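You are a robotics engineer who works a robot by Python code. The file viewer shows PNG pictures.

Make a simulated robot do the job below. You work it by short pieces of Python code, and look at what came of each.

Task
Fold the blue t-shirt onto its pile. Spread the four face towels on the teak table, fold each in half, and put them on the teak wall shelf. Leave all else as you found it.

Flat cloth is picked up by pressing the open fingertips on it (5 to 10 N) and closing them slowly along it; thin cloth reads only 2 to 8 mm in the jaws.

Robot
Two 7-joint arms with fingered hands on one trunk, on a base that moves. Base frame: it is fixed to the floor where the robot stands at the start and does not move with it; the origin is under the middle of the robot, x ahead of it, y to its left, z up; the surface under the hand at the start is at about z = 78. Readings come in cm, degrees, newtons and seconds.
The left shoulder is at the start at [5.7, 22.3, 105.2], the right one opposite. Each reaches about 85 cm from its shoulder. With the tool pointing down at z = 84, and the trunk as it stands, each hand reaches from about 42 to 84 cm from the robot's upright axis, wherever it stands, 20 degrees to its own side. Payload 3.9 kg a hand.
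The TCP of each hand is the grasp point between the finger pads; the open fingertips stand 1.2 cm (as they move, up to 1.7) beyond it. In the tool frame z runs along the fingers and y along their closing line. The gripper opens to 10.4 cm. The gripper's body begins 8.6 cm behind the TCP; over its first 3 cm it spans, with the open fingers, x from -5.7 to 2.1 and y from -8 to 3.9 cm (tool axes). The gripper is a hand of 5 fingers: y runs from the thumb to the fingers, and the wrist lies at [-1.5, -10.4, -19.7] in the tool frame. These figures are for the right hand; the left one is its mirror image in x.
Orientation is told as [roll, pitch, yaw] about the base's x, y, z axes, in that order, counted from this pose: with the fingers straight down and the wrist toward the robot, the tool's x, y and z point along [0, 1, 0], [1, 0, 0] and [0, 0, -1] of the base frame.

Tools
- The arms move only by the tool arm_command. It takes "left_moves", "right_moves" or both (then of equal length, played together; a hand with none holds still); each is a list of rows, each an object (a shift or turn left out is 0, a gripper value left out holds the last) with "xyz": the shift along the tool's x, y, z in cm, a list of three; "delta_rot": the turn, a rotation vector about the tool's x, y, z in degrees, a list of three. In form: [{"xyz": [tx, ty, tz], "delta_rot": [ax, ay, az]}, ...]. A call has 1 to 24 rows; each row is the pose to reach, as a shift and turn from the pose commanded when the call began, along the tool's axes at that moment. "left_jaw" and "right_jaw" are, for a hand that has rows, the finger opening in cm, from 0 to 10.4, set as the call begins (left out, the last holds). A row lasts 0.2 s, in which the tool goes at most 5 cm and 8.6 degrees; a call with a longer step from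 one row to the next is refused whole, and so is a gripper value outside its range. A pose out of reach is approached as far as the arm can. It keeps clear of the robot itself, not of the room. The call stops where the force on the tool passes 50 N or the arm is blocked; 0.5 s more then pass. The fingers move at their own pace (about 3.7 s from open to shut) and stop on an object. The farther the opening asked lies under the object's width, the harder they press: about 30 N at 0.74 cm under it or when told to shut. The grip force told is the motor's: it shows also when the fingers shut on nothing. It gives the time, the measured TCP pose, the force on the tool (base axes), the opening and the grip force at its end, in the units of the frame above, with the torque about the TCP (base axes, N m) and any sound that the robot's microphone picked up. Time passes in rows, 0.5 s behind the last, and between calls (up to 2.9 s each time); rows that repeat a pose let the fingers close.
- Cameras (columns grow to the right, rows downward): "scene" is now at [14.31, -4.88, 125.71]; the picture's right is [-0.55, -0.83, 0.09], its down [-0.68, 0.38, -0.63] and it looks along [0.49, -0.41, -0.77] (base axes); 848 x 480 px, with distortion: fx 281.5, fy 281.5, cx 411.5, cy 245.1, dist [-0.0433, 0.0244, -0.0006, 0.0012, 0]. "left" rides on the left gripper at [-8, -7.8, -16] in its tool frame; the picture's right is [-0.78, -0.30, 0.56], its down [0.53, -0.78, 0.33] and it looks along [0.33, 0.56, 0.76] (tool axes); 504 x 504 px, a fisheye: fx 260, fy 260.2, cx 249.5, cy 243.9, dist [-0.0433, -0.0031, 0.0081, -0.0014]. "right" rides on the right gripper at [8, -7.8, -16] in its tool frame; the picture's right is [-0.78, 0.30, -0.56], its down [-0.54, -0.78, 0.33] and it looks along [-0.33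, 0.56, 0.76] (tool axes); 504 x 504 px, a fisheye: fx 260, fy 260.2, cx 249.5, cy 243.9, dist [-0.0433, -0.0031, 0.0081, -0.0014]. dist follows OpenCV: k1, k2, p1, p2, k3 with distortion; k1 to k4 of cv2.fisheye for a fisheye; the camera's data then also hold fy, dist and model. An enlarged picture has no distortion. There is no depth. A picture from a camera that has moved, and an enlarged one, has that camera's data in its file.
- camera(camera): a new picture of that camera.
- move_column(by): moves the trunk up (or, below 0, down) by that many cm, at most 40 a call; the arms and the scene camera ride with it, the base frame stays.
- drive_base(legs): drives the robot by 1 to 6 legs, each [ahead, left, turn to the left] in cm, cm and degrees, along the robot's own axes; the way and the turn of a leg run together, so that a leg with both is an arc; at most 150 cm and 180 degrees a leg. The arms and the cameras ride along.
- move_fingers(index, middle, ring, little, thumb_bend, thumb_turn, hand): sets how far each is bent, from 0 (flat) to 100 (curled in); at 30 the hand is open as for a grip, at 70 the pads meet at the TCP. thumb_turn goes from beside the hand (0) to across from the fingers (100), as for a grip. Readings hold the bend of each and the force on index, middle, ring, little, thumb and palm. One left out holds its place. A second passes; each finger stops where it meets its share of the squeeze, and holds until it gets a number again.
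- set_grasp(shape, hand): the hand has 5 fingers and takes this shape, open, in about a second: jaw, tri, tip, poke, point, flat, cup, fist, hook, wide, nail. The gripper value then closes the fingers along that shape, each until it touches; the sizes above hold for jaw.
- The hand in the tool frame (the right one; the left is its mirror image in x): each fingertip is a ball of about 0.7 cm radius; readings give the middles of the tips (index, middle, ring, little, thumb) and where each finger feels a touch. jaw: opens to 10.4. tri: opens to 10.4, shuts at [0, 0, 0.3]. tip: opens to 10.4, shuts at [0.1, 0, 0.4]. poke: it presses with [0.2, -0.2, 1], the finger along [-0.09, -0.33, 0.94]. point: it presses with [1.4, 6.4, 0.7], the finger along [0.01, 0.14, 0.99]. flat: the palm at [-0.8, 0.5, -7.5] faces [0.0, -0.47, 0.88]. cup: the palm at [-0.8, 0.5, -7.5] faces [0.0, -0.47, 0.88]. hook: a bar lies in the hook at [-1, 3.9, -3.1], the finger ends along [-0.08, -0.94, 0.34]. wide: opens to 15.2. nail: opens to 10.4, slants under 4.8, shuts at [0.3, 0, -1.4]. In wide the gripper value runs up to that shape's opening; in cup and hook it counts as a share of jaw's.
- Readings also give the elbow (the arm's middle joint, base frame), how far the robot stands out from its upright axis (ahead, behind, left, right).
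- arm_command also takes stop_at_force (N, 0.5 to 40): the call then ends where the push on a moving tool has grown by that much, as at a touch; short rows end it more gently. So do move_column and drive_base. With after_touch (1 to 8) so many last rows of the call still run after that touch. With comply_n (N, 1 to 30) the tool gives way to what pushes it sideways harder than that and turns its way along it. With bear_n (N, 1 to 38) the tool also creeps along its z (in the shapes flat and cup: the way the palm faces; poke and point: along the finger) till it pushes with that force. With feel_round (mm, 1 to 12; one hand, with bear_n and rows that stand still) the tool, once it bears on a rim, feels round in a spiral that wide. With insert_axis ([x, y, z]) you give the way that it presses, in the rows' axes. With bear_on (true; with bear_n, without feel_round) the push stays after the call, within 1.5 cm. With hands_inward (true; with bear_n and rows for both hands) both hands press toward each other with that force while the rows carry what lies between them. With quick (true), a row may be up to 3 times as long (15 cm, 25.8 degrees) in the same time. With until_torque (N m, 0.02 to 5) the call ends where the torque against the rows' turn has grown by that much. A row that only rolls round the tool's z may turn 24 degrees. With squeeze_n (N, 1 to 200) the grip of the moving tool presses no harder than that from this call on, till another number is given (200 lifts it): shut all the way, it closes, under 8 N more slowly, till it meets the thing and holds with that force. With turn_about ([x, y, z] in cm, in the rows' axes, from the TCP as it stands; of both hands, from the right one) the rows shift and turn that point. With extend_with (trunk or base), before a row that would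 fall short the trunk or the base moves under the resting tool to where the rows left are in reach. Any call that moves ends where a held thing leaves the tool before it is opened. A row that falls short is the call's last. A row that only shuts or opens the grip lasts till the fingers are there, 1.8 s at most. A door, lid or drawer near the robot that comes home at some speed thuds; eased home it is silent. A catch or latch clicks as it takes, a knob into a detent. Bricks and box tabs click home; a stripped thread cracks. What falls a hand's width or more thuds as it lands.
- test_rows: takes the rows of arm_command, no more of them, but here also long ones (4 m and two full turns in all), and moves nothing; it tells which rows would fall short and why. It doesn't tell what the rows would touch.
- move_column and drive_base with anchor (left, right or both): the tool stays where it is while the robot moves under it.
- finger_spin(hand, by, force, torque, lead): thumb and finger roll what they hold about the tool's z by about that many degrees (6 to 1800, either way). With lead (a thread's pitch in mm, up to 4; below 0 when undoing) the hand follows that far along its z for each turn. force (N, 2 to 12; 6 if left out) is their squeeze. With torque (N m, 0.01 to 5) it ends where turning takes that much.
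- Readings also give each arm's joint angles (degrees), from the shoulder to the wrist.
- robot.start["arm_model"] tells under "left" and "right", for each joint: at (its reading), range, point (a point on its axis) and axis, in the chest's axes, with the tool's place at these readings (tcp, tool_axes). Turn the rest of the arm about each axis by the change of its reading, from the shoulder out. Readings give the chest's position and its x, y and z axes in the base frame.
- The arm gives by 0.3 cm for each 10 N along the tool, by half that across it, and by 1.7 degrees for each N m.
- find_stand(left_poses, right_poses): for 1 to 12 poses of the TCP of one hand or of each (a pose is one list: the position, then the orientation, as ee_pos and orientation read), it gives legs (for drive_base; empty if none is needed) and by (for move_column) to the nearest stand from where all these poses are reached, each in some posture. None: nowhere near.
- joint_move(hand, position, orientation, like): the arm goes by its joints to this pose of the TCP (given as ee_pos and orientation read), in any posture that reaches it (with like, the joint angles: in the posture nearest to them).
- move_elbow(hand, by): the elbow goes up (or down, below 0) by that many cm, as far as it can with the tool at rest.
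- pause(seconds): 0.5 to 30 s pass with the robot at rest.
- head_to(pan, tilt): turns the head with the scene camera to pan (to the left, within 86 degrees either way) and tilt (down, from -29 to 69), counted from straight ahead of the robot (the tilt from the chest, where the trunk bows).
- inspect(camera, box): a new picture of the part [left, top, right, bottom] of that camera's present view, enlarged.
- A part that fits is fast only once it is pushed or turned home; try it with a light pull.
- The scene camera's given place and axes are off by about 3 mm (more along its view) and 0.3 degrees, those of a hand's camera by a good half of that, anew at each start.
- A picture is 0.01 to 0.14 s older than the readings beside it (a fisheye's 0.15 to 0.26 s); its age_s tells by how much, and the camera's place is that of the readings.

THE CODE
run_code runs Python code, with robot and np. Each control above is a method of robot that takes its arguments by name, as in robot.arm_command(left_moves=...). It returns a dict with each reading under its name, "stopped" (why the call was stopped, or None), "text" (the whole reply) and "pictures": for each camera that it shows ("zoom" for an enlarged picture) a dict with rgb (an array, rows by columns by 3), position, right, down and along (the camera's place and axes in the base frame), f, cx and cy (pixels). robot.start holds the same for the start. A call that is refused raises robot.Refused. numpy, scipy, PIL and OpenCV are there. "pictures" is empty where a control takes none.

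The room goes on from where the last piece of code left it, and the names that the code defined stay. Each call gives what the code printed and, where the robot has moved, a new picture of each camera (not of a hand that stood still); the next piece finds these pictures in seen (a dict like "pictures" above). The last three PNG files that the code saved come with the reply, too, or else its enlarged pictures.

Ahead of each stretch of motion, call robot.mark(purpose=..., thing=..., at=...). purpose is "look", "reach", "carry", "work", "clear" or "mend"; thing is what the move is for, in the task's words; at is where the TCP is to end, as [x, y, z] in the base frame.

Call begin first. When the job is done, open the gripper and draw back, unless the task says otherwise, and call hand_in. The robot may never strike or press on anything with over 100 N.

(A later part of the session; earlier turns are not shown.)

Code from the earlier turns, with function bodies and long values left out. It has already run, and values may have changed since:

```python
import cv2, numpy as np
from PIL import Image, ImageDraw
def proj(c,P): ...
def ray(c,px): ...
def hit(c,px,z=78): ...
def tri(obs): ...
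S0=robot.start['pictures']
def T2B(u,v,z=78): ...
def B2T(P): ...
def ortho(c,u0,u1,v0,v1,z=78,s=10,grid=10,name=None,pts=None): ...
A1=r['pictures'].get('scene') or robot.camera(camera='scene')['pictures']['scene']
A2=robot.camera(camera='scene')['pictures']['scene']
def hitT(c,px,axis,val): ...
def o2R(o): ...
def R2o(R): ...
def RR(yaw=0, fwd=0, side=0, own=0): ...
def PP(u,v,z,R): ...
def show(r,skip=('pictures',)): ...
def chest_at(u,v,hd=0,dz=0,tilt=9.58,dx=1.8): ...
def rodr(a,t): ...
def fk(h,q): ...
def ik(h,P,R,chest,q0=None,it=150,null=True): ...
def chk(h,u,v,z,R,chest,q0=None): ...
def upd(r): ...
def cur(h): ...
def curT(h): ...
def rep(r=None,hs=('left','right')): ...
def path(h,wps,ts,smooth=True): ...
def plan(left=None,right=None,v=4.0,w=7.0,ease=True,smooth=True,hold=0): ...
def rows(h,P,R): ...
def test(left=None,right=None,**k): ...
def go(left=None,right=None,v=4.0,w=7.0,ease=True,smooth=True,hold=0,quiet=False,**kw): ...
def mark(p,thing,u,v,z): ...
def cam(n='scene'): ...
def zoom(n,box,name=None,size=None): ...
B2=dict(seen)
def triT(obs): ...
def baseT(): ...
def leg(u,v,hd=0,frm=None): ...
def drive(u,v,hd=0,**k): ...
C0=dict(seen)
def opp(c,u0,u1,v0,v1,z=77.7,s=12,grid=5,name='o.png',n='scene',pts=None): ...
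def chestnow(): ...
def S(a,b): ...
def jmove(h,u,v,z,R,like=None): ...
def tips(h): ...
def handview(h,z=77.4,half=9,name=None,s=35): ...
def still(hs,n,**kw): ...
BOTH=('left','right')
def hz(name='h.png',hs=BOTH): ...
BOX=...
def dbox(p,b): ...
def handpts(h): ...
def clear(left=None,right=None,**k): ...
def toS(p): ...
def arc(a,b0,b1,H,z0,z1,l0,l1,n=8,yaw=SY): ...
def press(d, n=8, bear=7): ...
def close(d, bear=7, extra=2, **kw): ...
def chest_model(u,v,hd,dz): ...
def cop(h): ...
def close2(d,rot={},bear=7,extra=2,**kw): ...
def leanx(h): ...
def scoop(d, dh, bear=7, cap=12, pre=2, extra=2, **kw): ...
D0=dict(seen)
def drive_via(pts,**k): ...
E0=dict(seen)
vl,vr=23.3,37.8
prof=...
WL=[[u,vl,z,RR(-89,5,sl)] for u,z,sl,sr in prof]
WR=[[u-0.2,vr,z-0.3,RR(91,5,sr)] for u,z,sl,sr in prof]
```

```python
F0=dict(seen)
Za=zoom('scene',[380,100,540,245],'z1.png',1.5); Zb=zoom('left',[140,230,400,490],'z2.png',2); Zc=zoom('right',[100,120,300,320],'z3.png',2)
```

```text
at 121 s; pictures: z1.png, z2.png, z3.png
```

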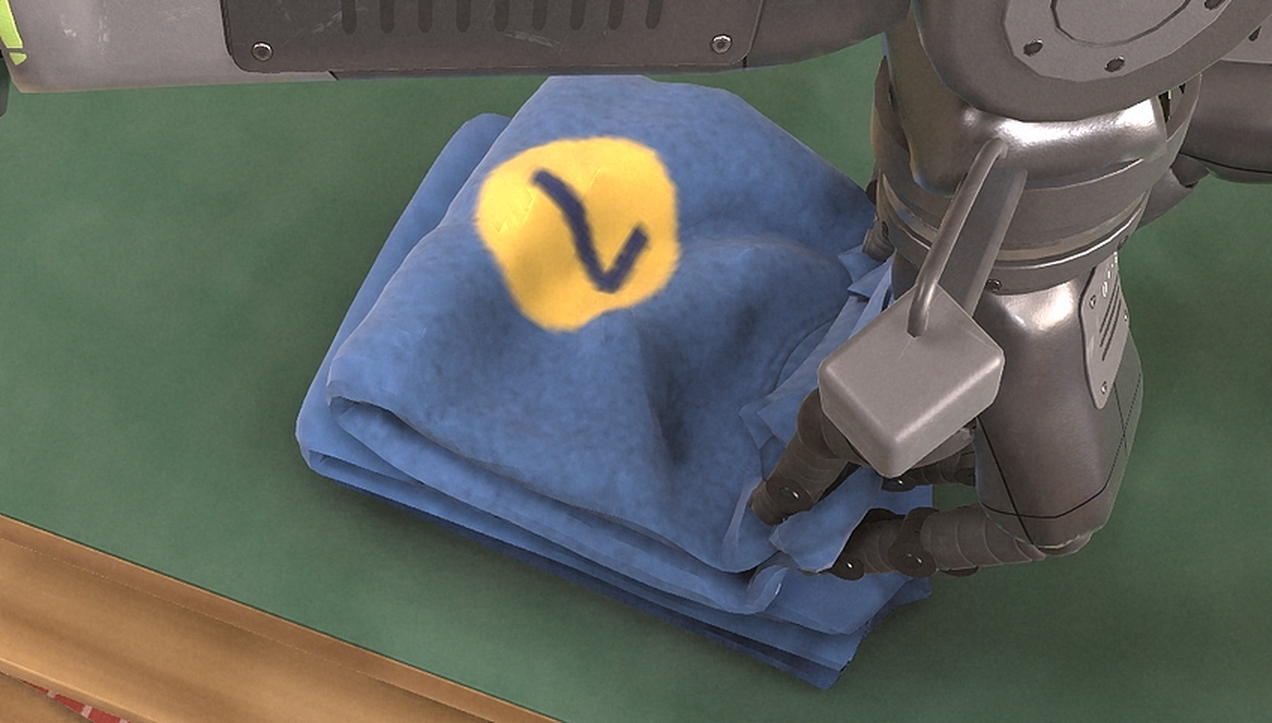

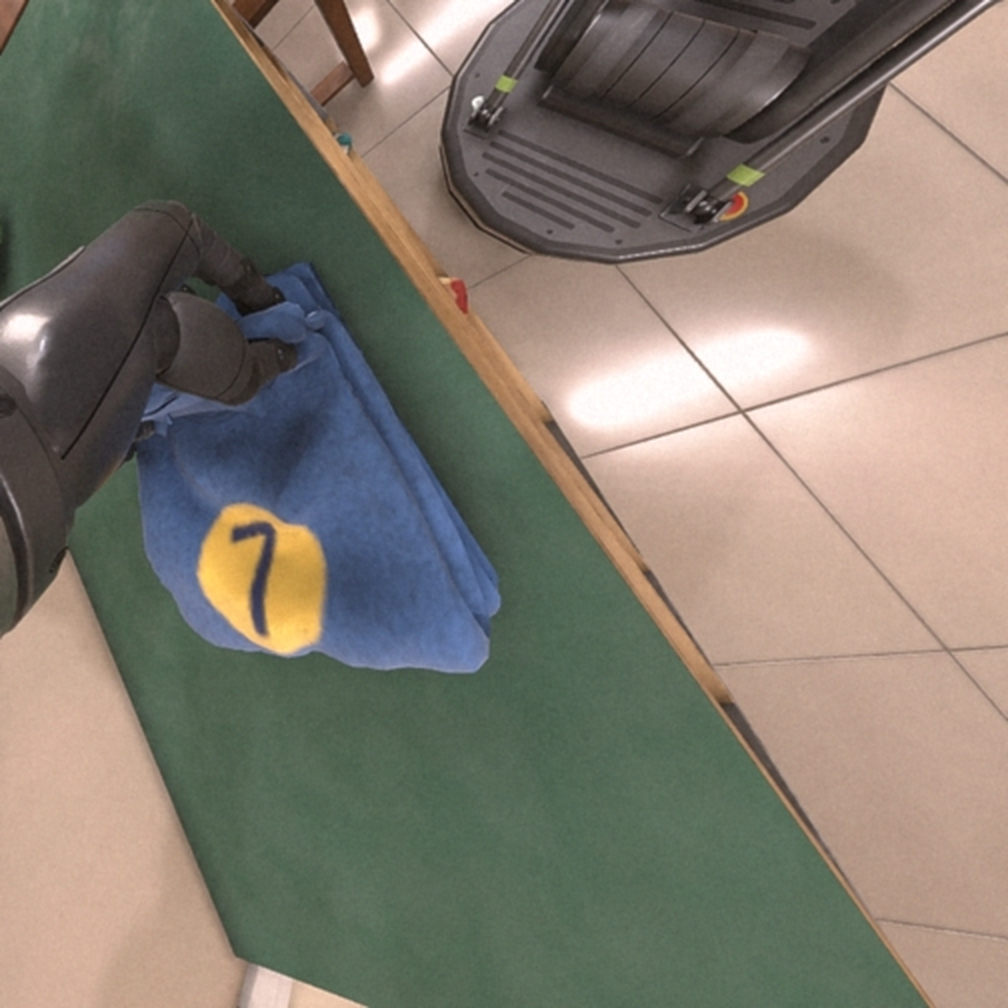

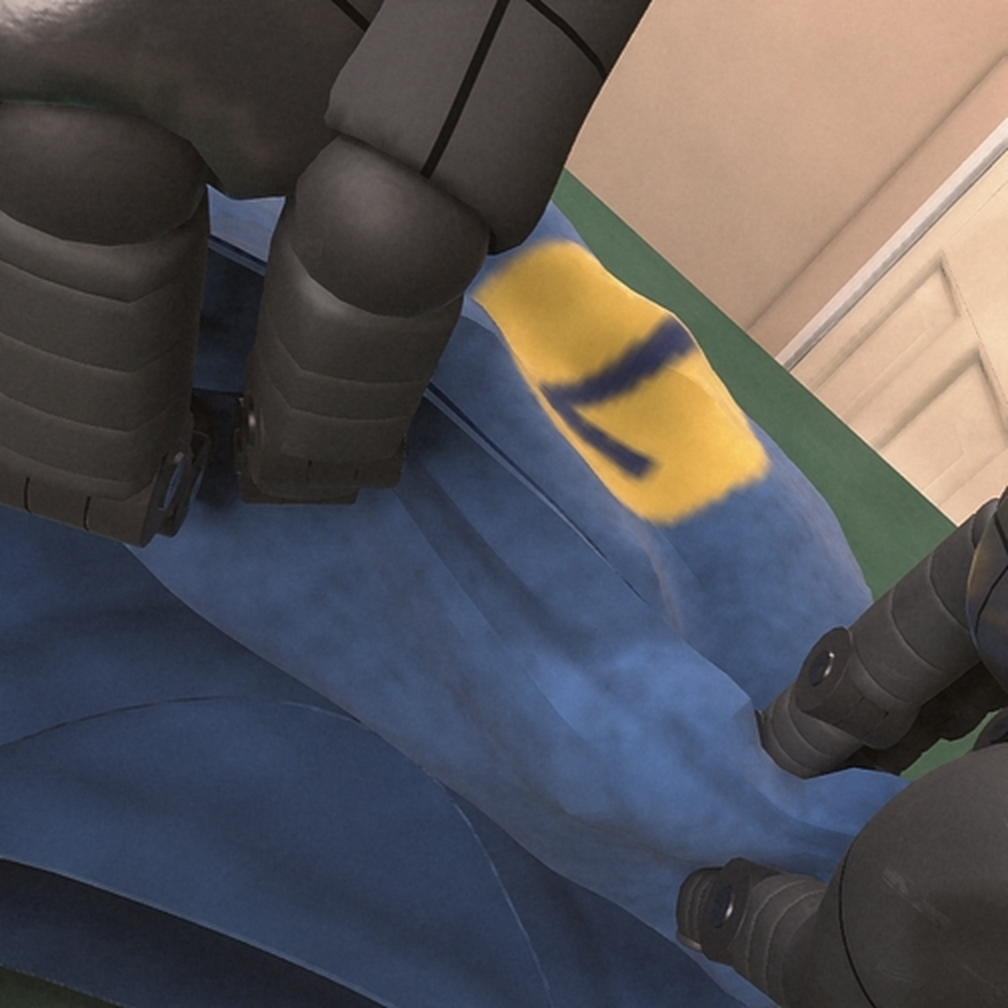

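```python
def t3(a,b=None,c=None,sa=1.5,sb=2,sc=2):
    o=[(Za,np.array(a)/sa)]
    if b is not None: o.append((Zb,np.array(b)/sb))
    if c is not None: o.append((Zc,np.array(c)/sc))
    return triT(o)
print('7 elbow',t3((608,290),(272,527),(545,392)))
print('7 bar end',t3((644,232),(235,538),(652,470)))
print('7 foot',t3((537,173),(262,635)))
print('NL top',t3((330,390),(487,665)))
print('pile NL',t3((300,440),(499,605)))
print('pile NR',t3((828,688),(308,263)))
```

```text
7 elbow (array([-54.2,  30.7,  83.9]), array([3.1, 0.3, 4.3]))
7 bar end (array([-53.9,  33.7,  84.2]), array([3.8, 1.1, 5.8]))
7 foot (array([-58. ,  32.8,  86.1]), array([0.7, 0.4]))
NL top (array([-61.9,  22.4,  84.3]), array([7.4, 4.7]))
pile NL (array([-63.3,  22.3,  80.2]), array([1.2, 0.7]))
pile NR (array([-41.2,  22.3,  75.8]), array([0.4, 0.1]))
at 121 s; pictures: none, as the robot has not moved
```

```python
WL=[[-43.2,vl,84.6,RR(-89,3,-12)],[-41,vl,84.4,RR(-89,2,-2)],[-35.8,vl,84.0,RR(-89,0,2)],[-33.5,vl,89,RR(-89,0,2)]]
WR=[[-43.3,vr,84.5,RR(91,3,-13)],[-41,vr,84.4,RR(91,3,-4)],[-35.8,vr,84.0,RR(91,2,0)],[-33.5,vr,89,RR(91,10,-8)]]
clear(WL,WR)
mark('clear','blue t-shirt',*WL[-1][:3])
if test(WL,WR,v=1.6,w=3.5):
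    r=go(WL,WR,v=1.6,w=3.5,left_jaw=3.5,right_jaw=3.5); zc=opp(cam(),-75,-25,10,50,z=83,s=22)
    Za=zoom('scene',[380,100,550,245],'z1.png',1.5)
```

```text
left {}
right {'white': (np.float64(2.8), 'wrist')}
N 16 ['every row is in reach']
  | left joints allow a turn about the tool's z of: [40.0, -90.0]
  | right joints allow a turn about the tool's z of: [110.0, -150.0]
left T [-33.47  23.27  88.95] ori [  0.  -2. -89.] F [-0.1, -0.1, 0.2] w 3.63 gf 0.1 ff [0.0, 0.0, 0.0, 0.1, 0.0, 0.0] elb [-71.   9. 106.] q [101.  -8. -86.  78. 108. -60. -30.]
right T [-33.45  37.85  89.01] ori [-10.  -8.  91.] F [-0.4, 0.0, 0.0] w 3.52 gf 0.1 ff [0.1, 0.0, 0.1, 0.0, 0.1, 0.0] elb [ 0. 16. 99.] q [ 62.  70. -39. 104. 104. -67. -45.]
base [-41.9 -20. ] 22.6 chest [-42.5 -17.9 105.6] t 124.3
at 124 s; pictures: scene, right, left, o.png, z1.png
```

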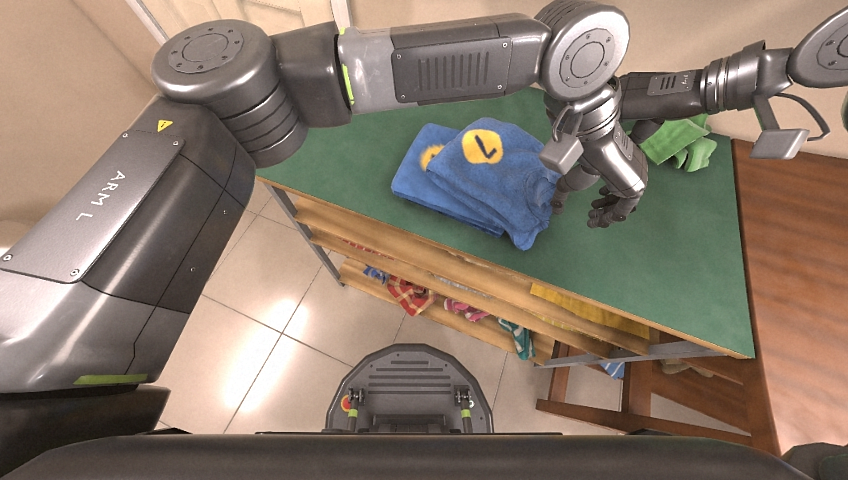

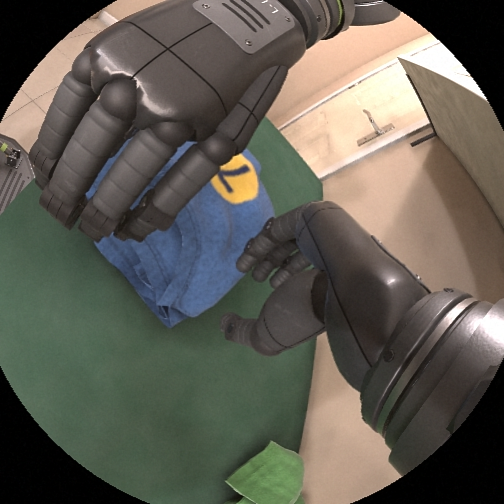

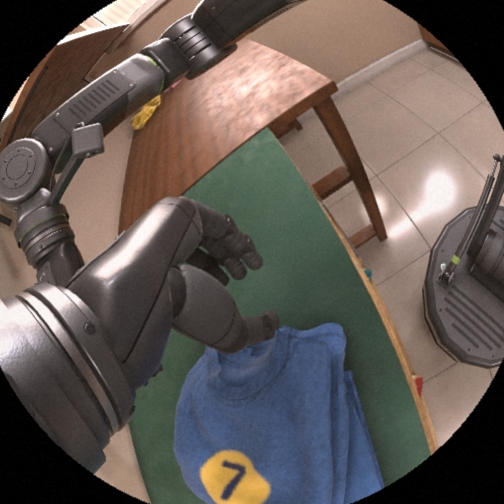

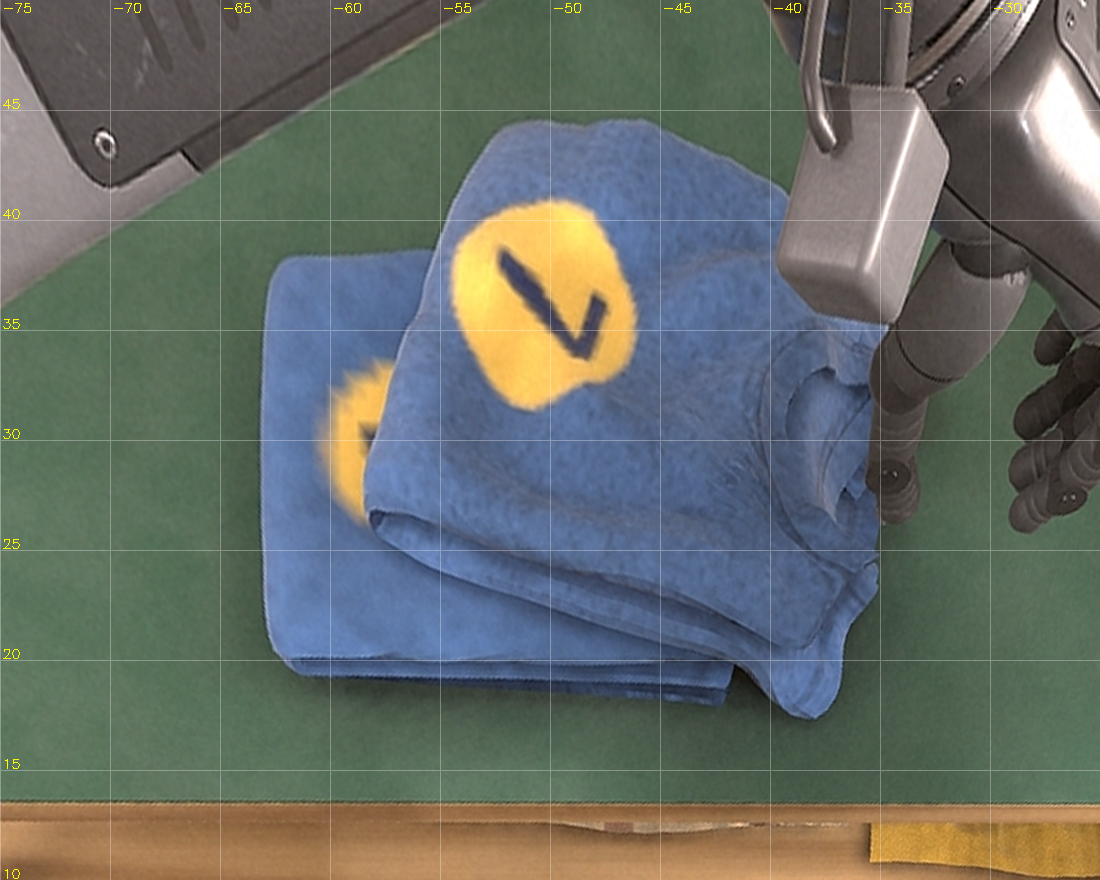

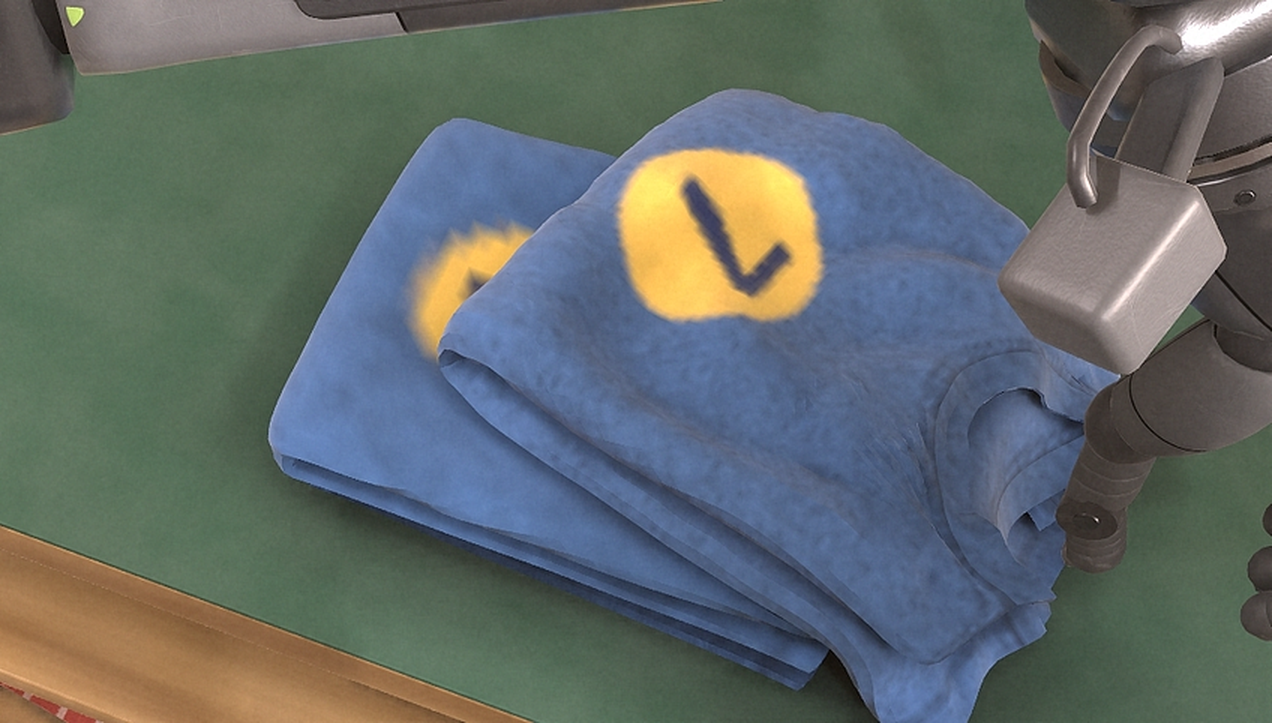

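```python
Zb=zoom('left',[160,290,400,504],'z2.png',2); Zc=zoom('right',[80,135,290,345],'z3.png',2); Za=zoom('scene',[380,100,570,260],'z1.png',1.5)
```

```text
at 124 s; pictures: z2.png, z3.png, z1.png
```

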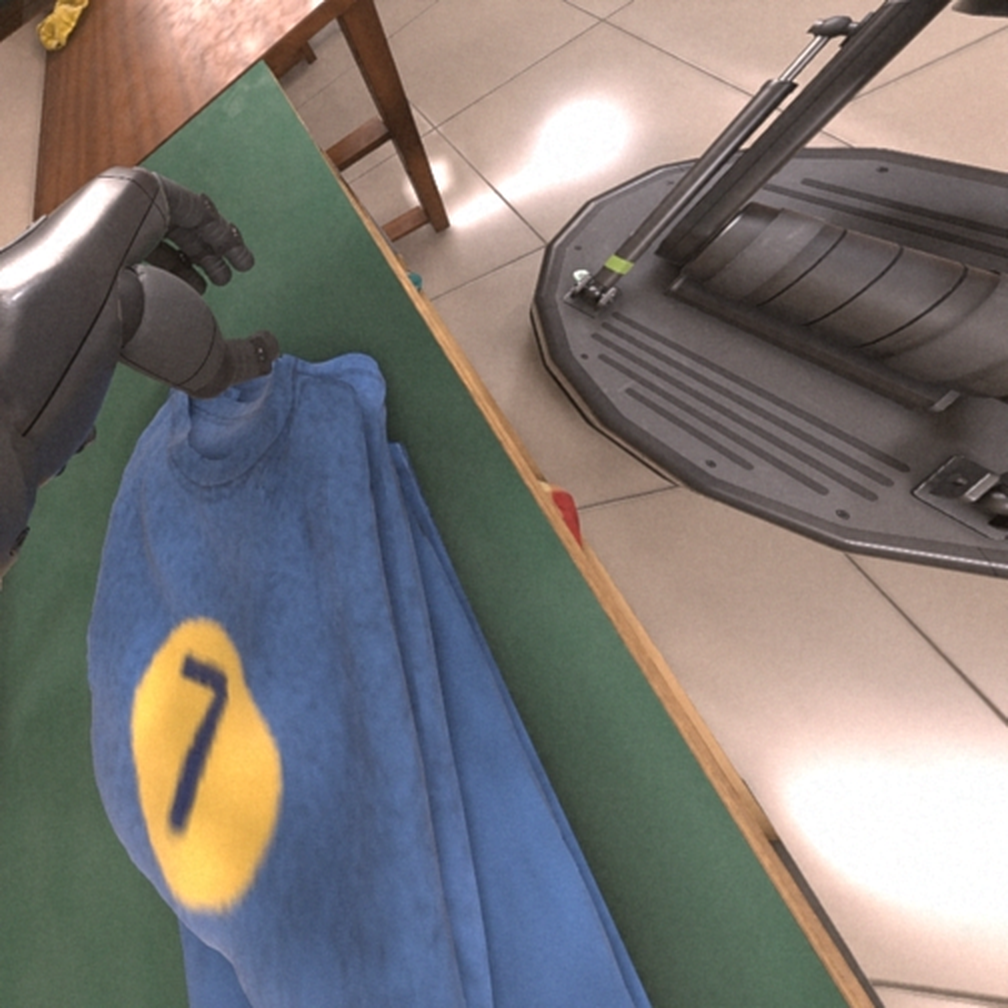

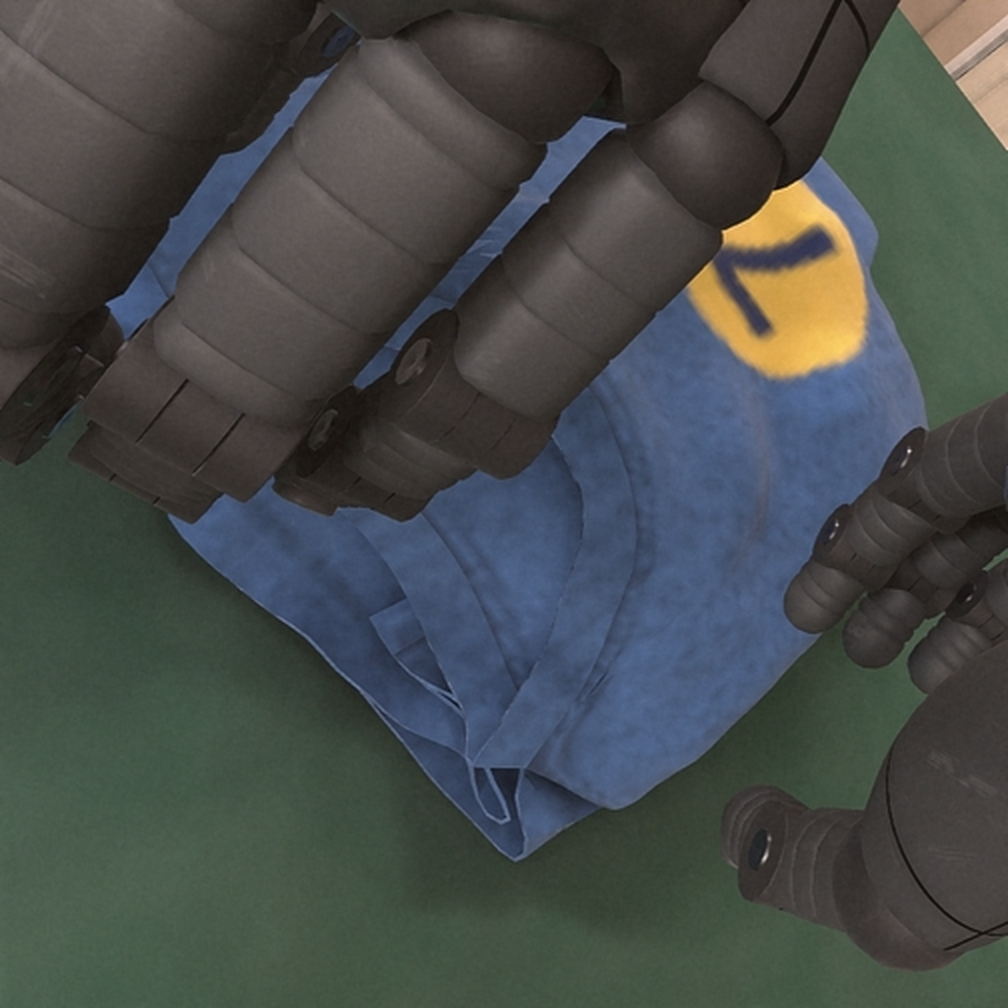

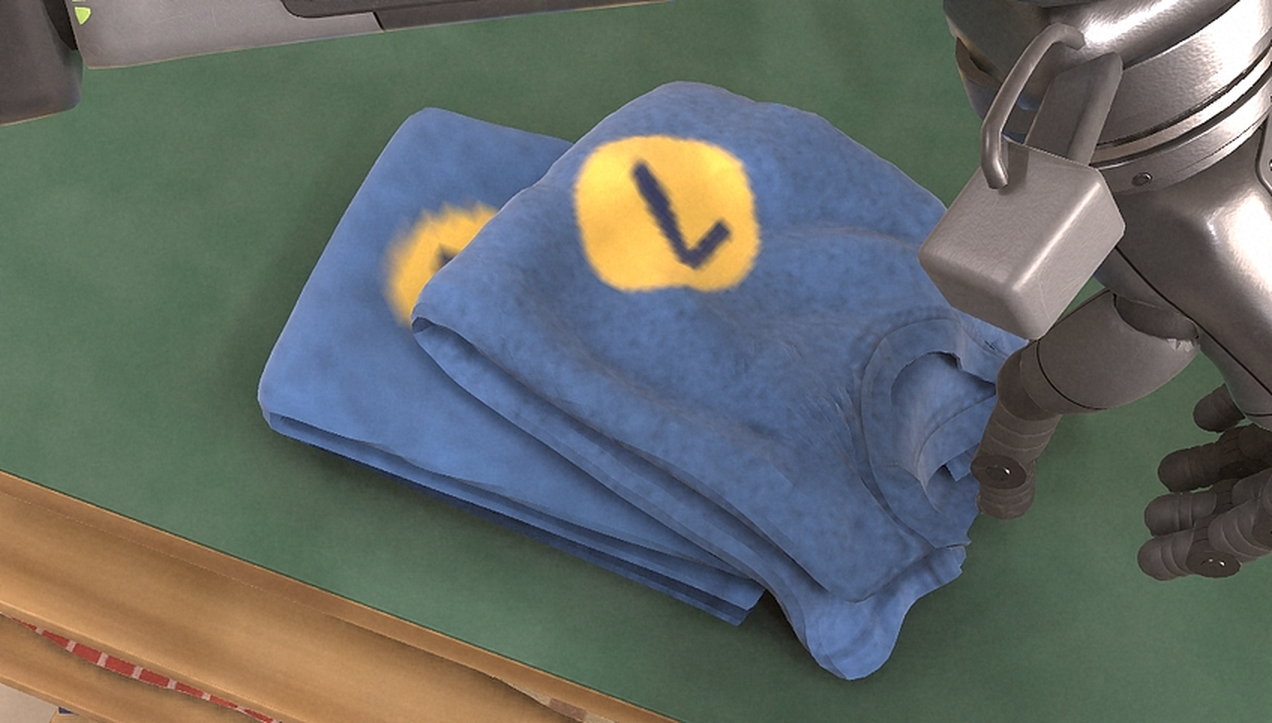

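```python
print('7 elbow',t3((694,265),(222,680),(722,256)))
print('7 bar end',t3((725,227),(187,667),(765,331)))
print('7 foot',t3((638,165),(175,830),(831,240)))
print('collar bottom',t3((893,400),(205,457),(575,490)))
for n,p,z in [('NL',(415,320),84),('NL low',(420,345),82.3),('FL',(680,83),85),('FL',(680,83),86.5),('far mid',(815,113),84.5),('hem near',(850,678),79.5),('sh near',(860,600),82),('pile NL',(260,400),81),('pile FL',(425,108),81.2)]:
    print(n,B2T(hit(Za,np.array(p)/1.5,z)).round(1))
for n,p,z in [('hem far',(517,860),80.5),('sh far',(620,808),82),('neck far',(472,765),81.5)]:
    print(n,B2T(hit(Zc,np.array(p)/2,z)).round(1))
```

```text
7 elbow (array([-48.4,  33.2,  84. ]), array([5. , 1.7, 6. ]))
7 bar end (array([-47.8,  35.9,  83.7]), array([2.6, 1.3, 4.3]))
7 foot (array([-52. ,  36.1,  85.3]), array([2.2, 0.8, 2.8]))
collar bottom (array([-38.9,  33. ,  81.6]), array([21.1,  3.3, 18.9]))
NL [-57.9  25.8  84. ]
NL low [-57.7  26.   82.3]
FL [-51.7  41.6  85. ]
FL [-51.5  39.7  86.5]
far mid [-45.8  42.7  84.5]
hem near [-37.1  19.5  79.5]
sh near [-38.1  21.3  82. ]
pile NL [-63.1  21.7  81. ]
pile FL [-62.8  40.1  81.2]
hem far [-30.9  37.3  80.5]
sh far [-32.6  38.6  82. ]
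neck far [-31.9  34.9  81.5]
at 124 s; pictures: none, as the robot has not moved
```

```python
PA=np.radians(-19); pa=np.array([np.cos(PA),np.sin(PA)]); pb=np.array([-np.sin(PA),np.cos(PA)]); NL=np.array([-57.9,25.8])
def Q(a,b): p=NL+a*pa+b*pb; return [float(p[0]),float(p[1])]
GL=Q(1.8,2.0); GR=Q(1.8,15.0); print(GL,GR)
WL=[[-47,26,89.3,RR(-101,0,3)],GL+[87,RR(-109,0,4)]]; WR=[[-45,39,89.3,RR(79,12,-8)],GR+[87,RR(71,0,3)]]
clear(WL,WR)
mark('mend','blue t-shirt',*GL,83)
if test(WL,WR,v=3):
    r=go(WL,WR,v=3,left_jaw=4.2,right_jaw=4.2)
    a=handview('left',z=82.5); b=handview('right',z=82.5); n=min(a.shape[0],b.shape[0])
    Image.fromarray(np.hstack([a[:n],b[:n]])).save('h.png'); zc=opp(cam(),-75,-25,10,50,z=83,s=22)
```

```text
[-55.54693025500692, 27.105014473175753] [-51.31454424706388, 39.39675595596687]
left {'white': (np.float64(5.5), 'wrist')}
right {'white': (np.float64(2.2), 'wrist')}
N 9 ['every row is in reach']
  | left joints allow a turn about the tool's z of: [90.0, -230.0]
  | right joints allow a turn about the tool's z of: [100.0, -90.0]
left T [-55.62  27.12  87.04] ori [   1.   -4. -109.] F [0.2, -0.3, -0.2] w 4.3 gf 0.2 ff [0.0, 0.0, 0.1, 0.0, 0.1, 0.0] elb [-81.   5. 103.] q [ 96.  10. -81.  67. 122. -85. -76.]
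right T [-51.37  39.38  87.02] ori [-1.  3. 71.] F [0.0, 0.1, 0.3] w 4.21 gf 0.0 ff [0.1, 0.1, 0.0, 0.0, 0.0, 0.1] elb [-16.  25.  97.] q [ 80.  38. -56.  92.  74. -77.  -3.]
base [-41.9 -20. ] 22.6 chest [-42.7 -17.8 105.7] t 126.7
at 127 s; pictures: scene, right, left, h.png, o.png
```

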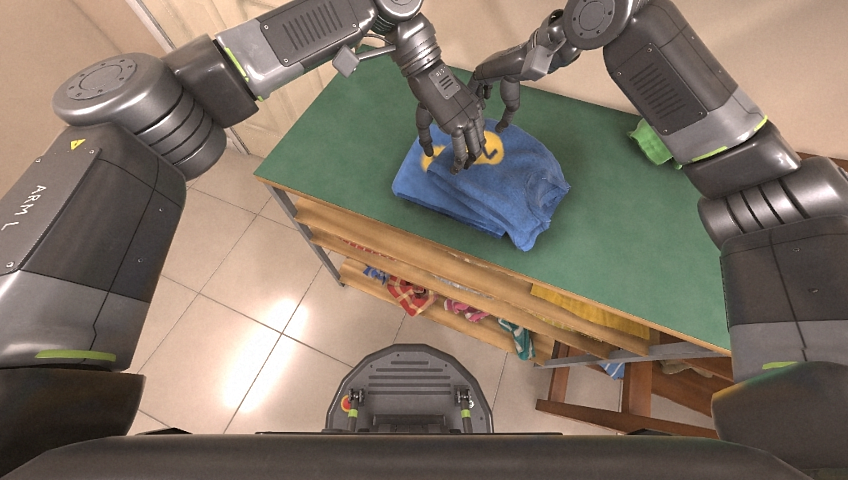

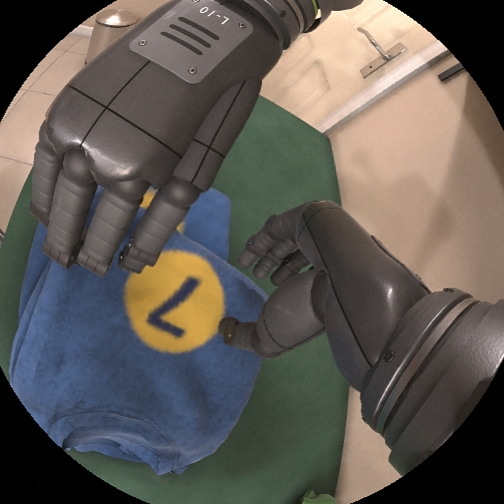

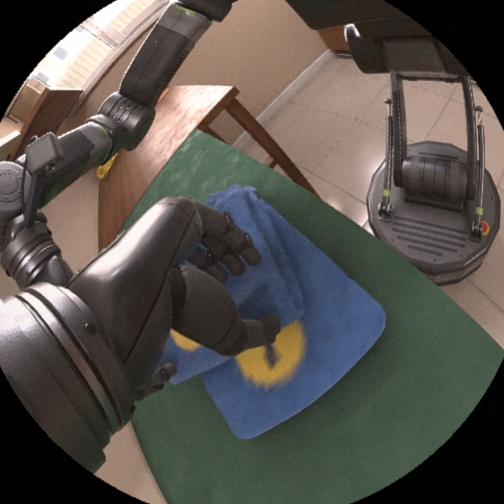

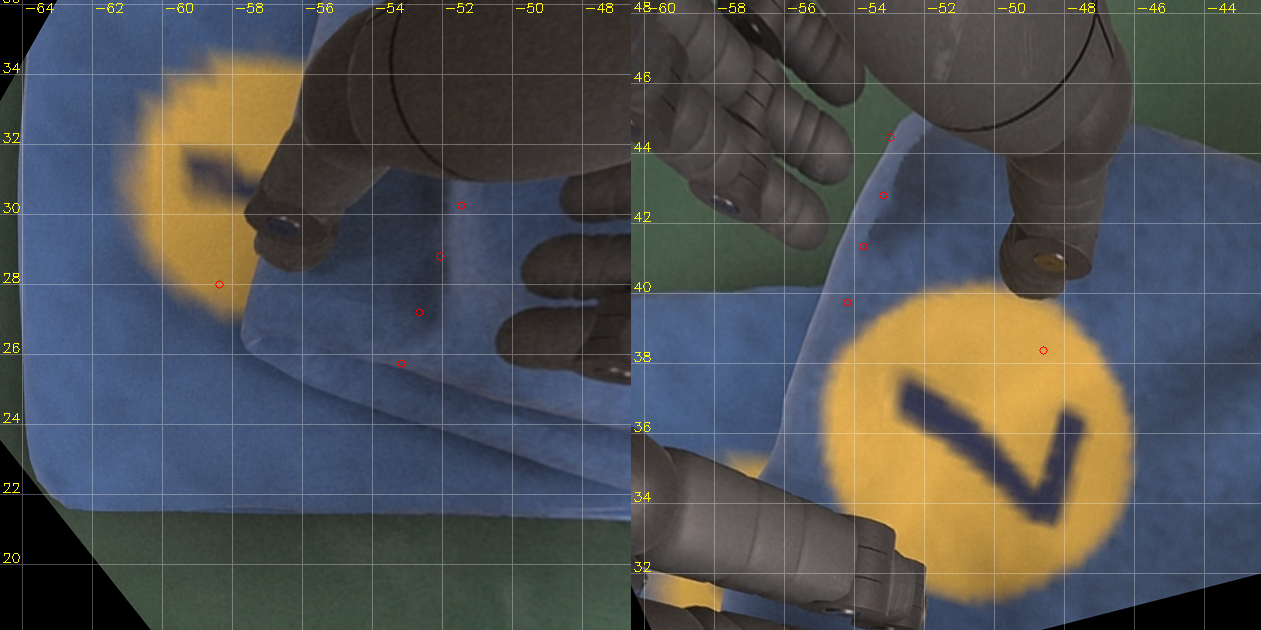

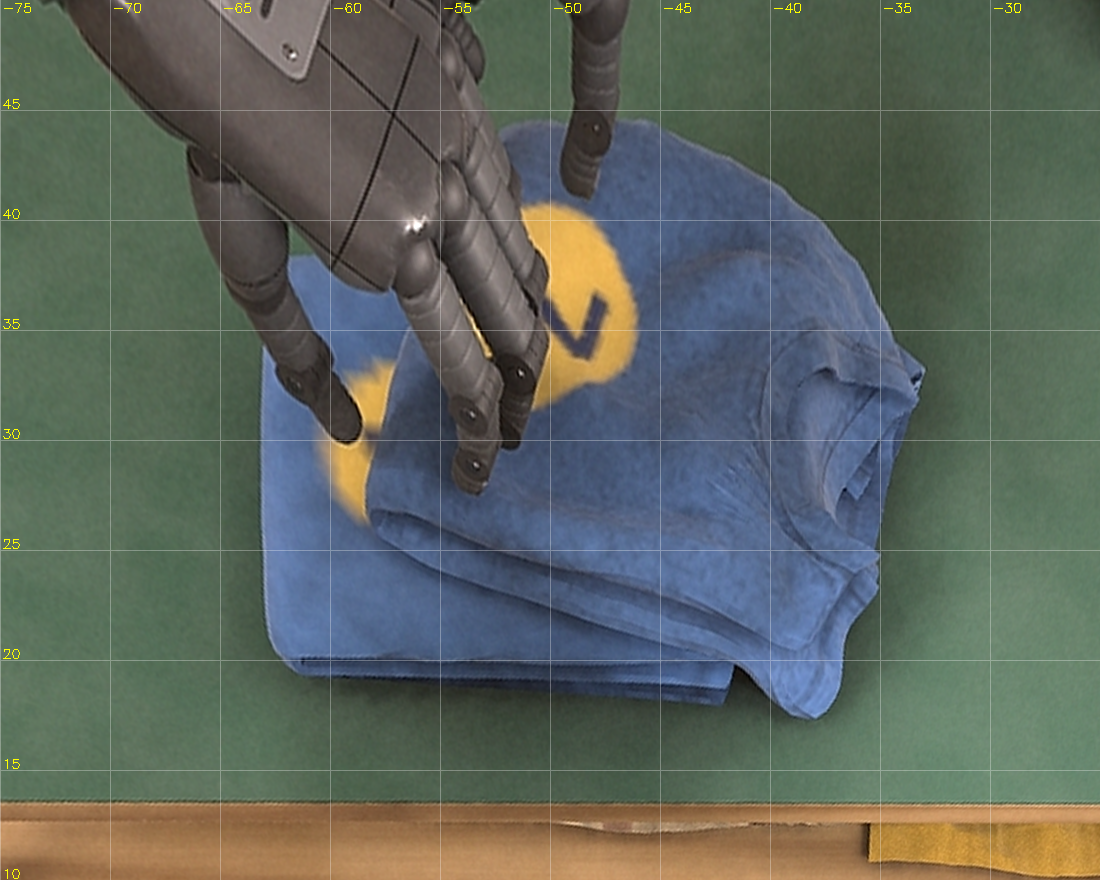

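```python
GL=Q(1.7,2.9); GR=Q(1.0,15.2)
r=go([GL+[84.2,RR(-109,0,4)]],[GR+[84.2,RR(71,0,4)]],v=1.2,quiet=True)
press({'left':[0,0],'right':[0,0]},n=8,bear=4); cop('left'); cop('right'); print(tips('left').round(2),tips('right').round(2)); hz()
Za=zoom('scene',[380,80,590,260],'z1.png',1.5)
```

```text
| left joints allow a turn about the tool's z of: [90.0, -220.0]
  | right joints allow a turn about the tool's z of: [90.0, -90.0]
left T [-55.27  28.    83.33] ori [   2.   -4. -109.] F [0.5, -0.6, 1.4] w 4.26 gf 0.0 ff [0.0, 0.0, 0.0, 0.0, 0.0, 0.0] elb [-80.   6. 101.] q [ 92.   9. -81.  64. 120. -83. -80.]
right T [-51.95  39.78  83.36] ori [-1.  4. 71.] F [-0.3, 0.2, 1.1] w 4.0 gf 0.0 ff [0.0, 0.0, 0.0, 0.1, 0.0, 0.0] elb [-17.  25.  96.] q [ 77.  36. -57.  90.  72. -74.  -4.]
base [-41.9 -20. ] 22.6 chest [-42.7 -17.9 105.7] t 130.3
left Ftool [ 0.8  0.2 -1.4] Mtool [ 0.038 -0.079  0.036] cop y -2.8 x -5.7
right Ftool [ 0.3 -0.1 -1.1] Mtool [ 0.007 -0.007  0.   ] cop y -0.7 x -0.6
[[-52.82  26.62  83.13]
 [-52.17  28.16  83.17]
 [-51.69  29.67  83.52]
 [-51.07  31.09  84.9 ]
 [-58.01  28.92  82.9 ]] [[-54.76  40.17  82.79]
 [-54.3   41.77  82.82]
 [-53.72  43.22  83.2 ]
 [-53.55  44.89  84.44]
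 [-49.18  38.76  83.12]]
at 130 s; pictures: scene, right, left, h.png, z1.png
```

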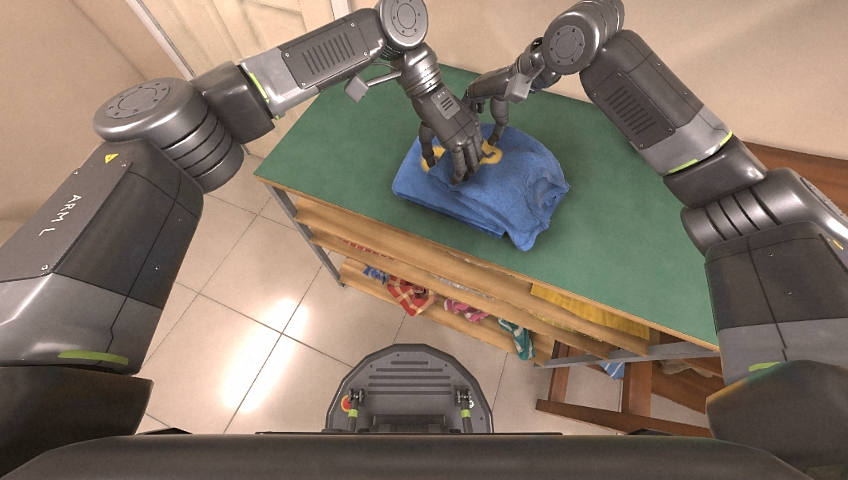

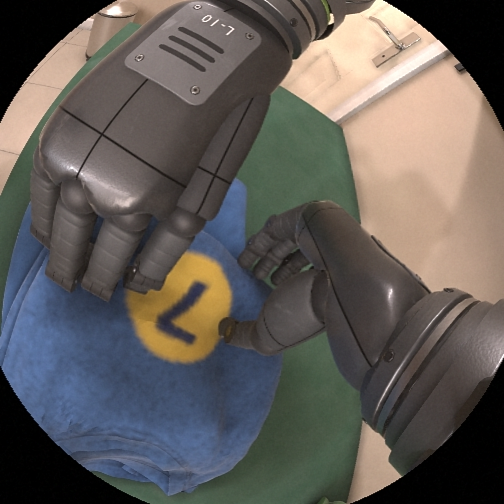

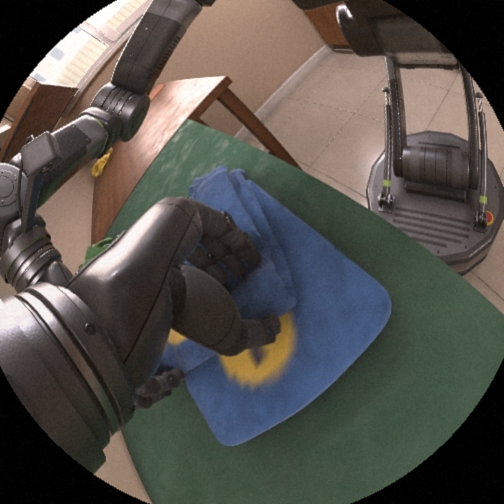

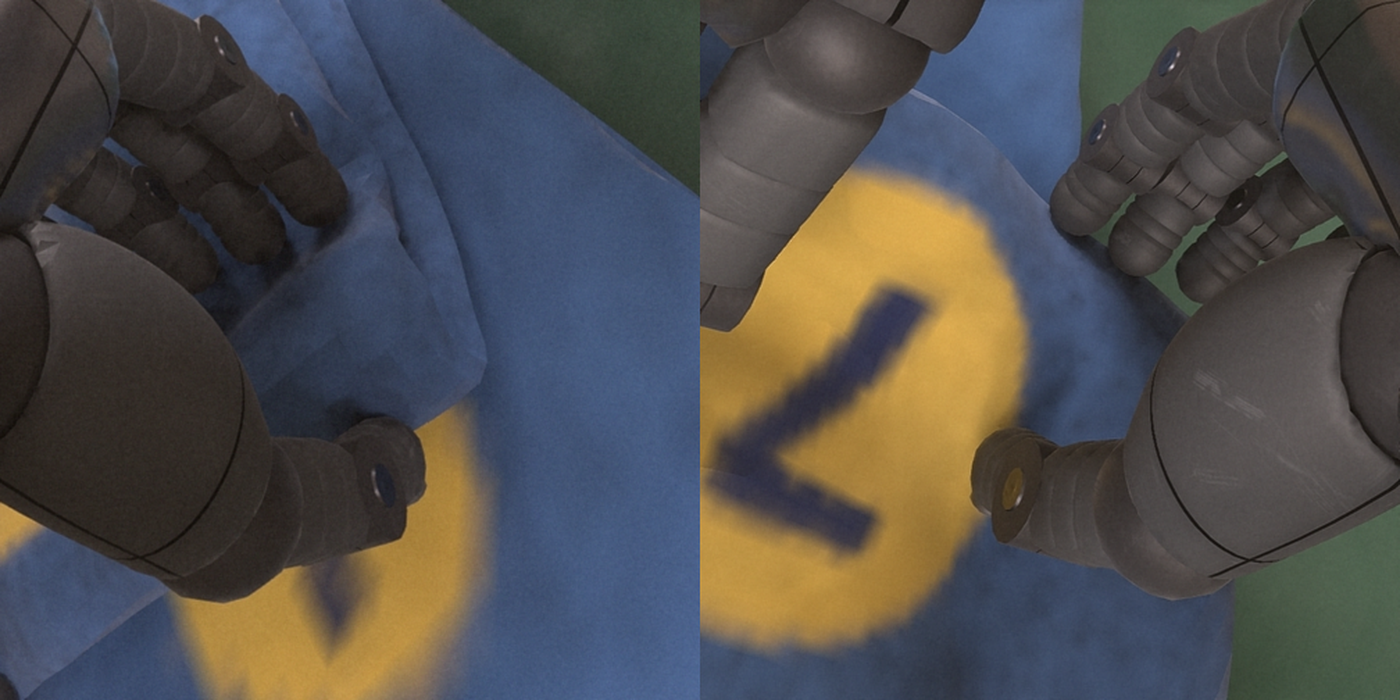

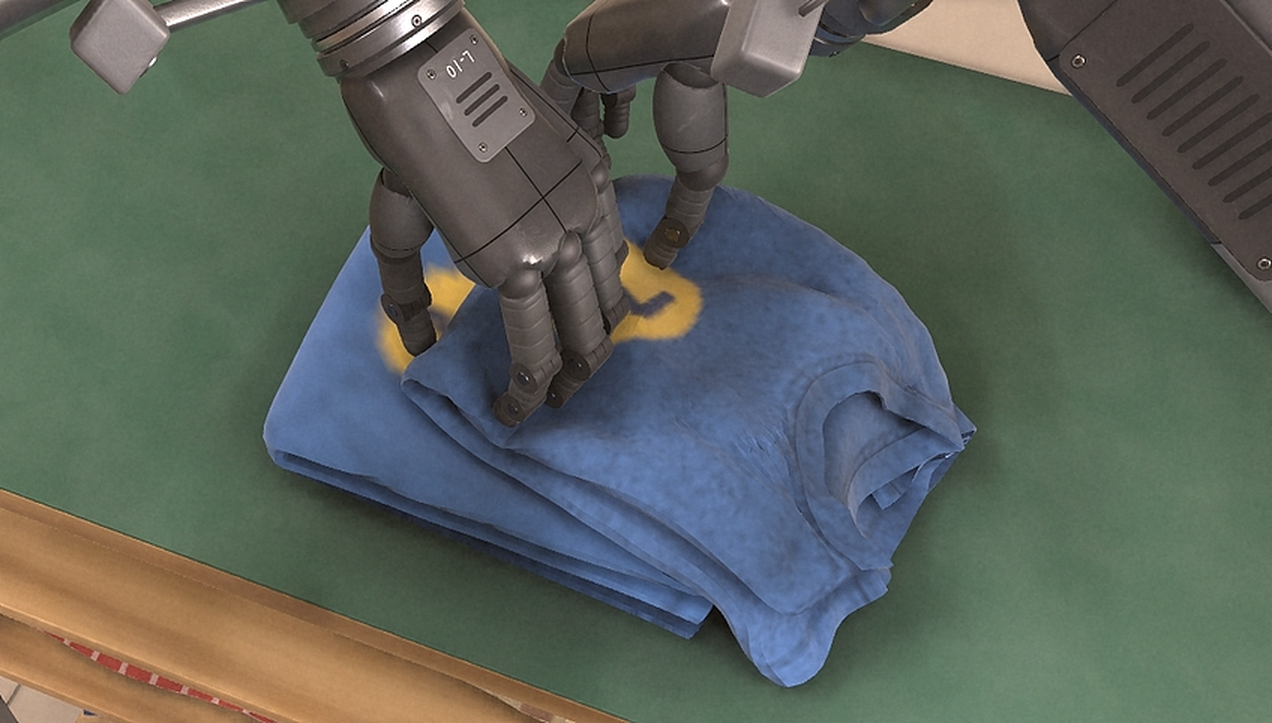

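```python
press({'left':[0,0],'right':[0,0]},n=3,bear=5)
r=still(BOTH,9,left_jaw=0,right_jaw=0,bear_n=3,squeeze_n=12); hz(); Za=zoom('scene',[380,80,590,260],'z1.png',1.5)
```

```text
| left joints allow a turn about the tool's z of: [90.0, -220.0]
  | right joints allow a turn about the tool's z of: [90.0, -90.0]
left T [-55.23  28.02  83.06] ori [   2.   -4. -109.] F [0.3, -0.3, 2.0] w 4.21 gf 0.0 ff [0.0, 0.0, 0.0, 0.0, 0.0, 0.1] elb [-80.   6. 101.] q [ 92.   9. -81.  64. 119. -83. -80.]
right T [-51.91  39.77  83.05] ori [-1.  4. 71.] F [-0.5, 0.2, 1.3] w 4.23 gf 0.0 ff [0.1, 0.0, 0.1, 0.0, 0.0, 0.1] elb [-17.  25.  95.] q [ 76.  36. -57.  90.  71. -74.  -4.]
base [-41.9 -20. ] 22.6 chest [-42.7 -17.9 105.7] t 131.3
  | left joints allow a turn about the tool's z of: [90.0, -220.0]
  | right joints allow a turn about the tool's z of: [90.0, -90.0]
left T [-55.16  27.98  82.49] ori [   2.   -4. -109.] F [0.2, -1.2, 2.8] w 0.0 gf 11.8 ff [0.0, 0.0, 0.0, 0.1, 0.0, 0.0] elb [-80.   6. 101.] q [ 91.   9. -81.  63. 119. -83. -80.]
right T [-51.84  39.8   82.58] ori [-1.  4. 71.] F [-0.5, 0.7, 2.9] w 0.0 gf 11.8 ff [0.0, 0.0, 0.0, 0.0, 0.1, 0.0] elb [-17.  25.  95.] q [ 76.  36. -57.  90.  71. -74.  -4.]
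base [-41.9 -20. ] 22.6 chest [-42.7 -17.9 105.7] t 136.1
at 138 s; pictures: scene, right, left, h.png, z1.png
```

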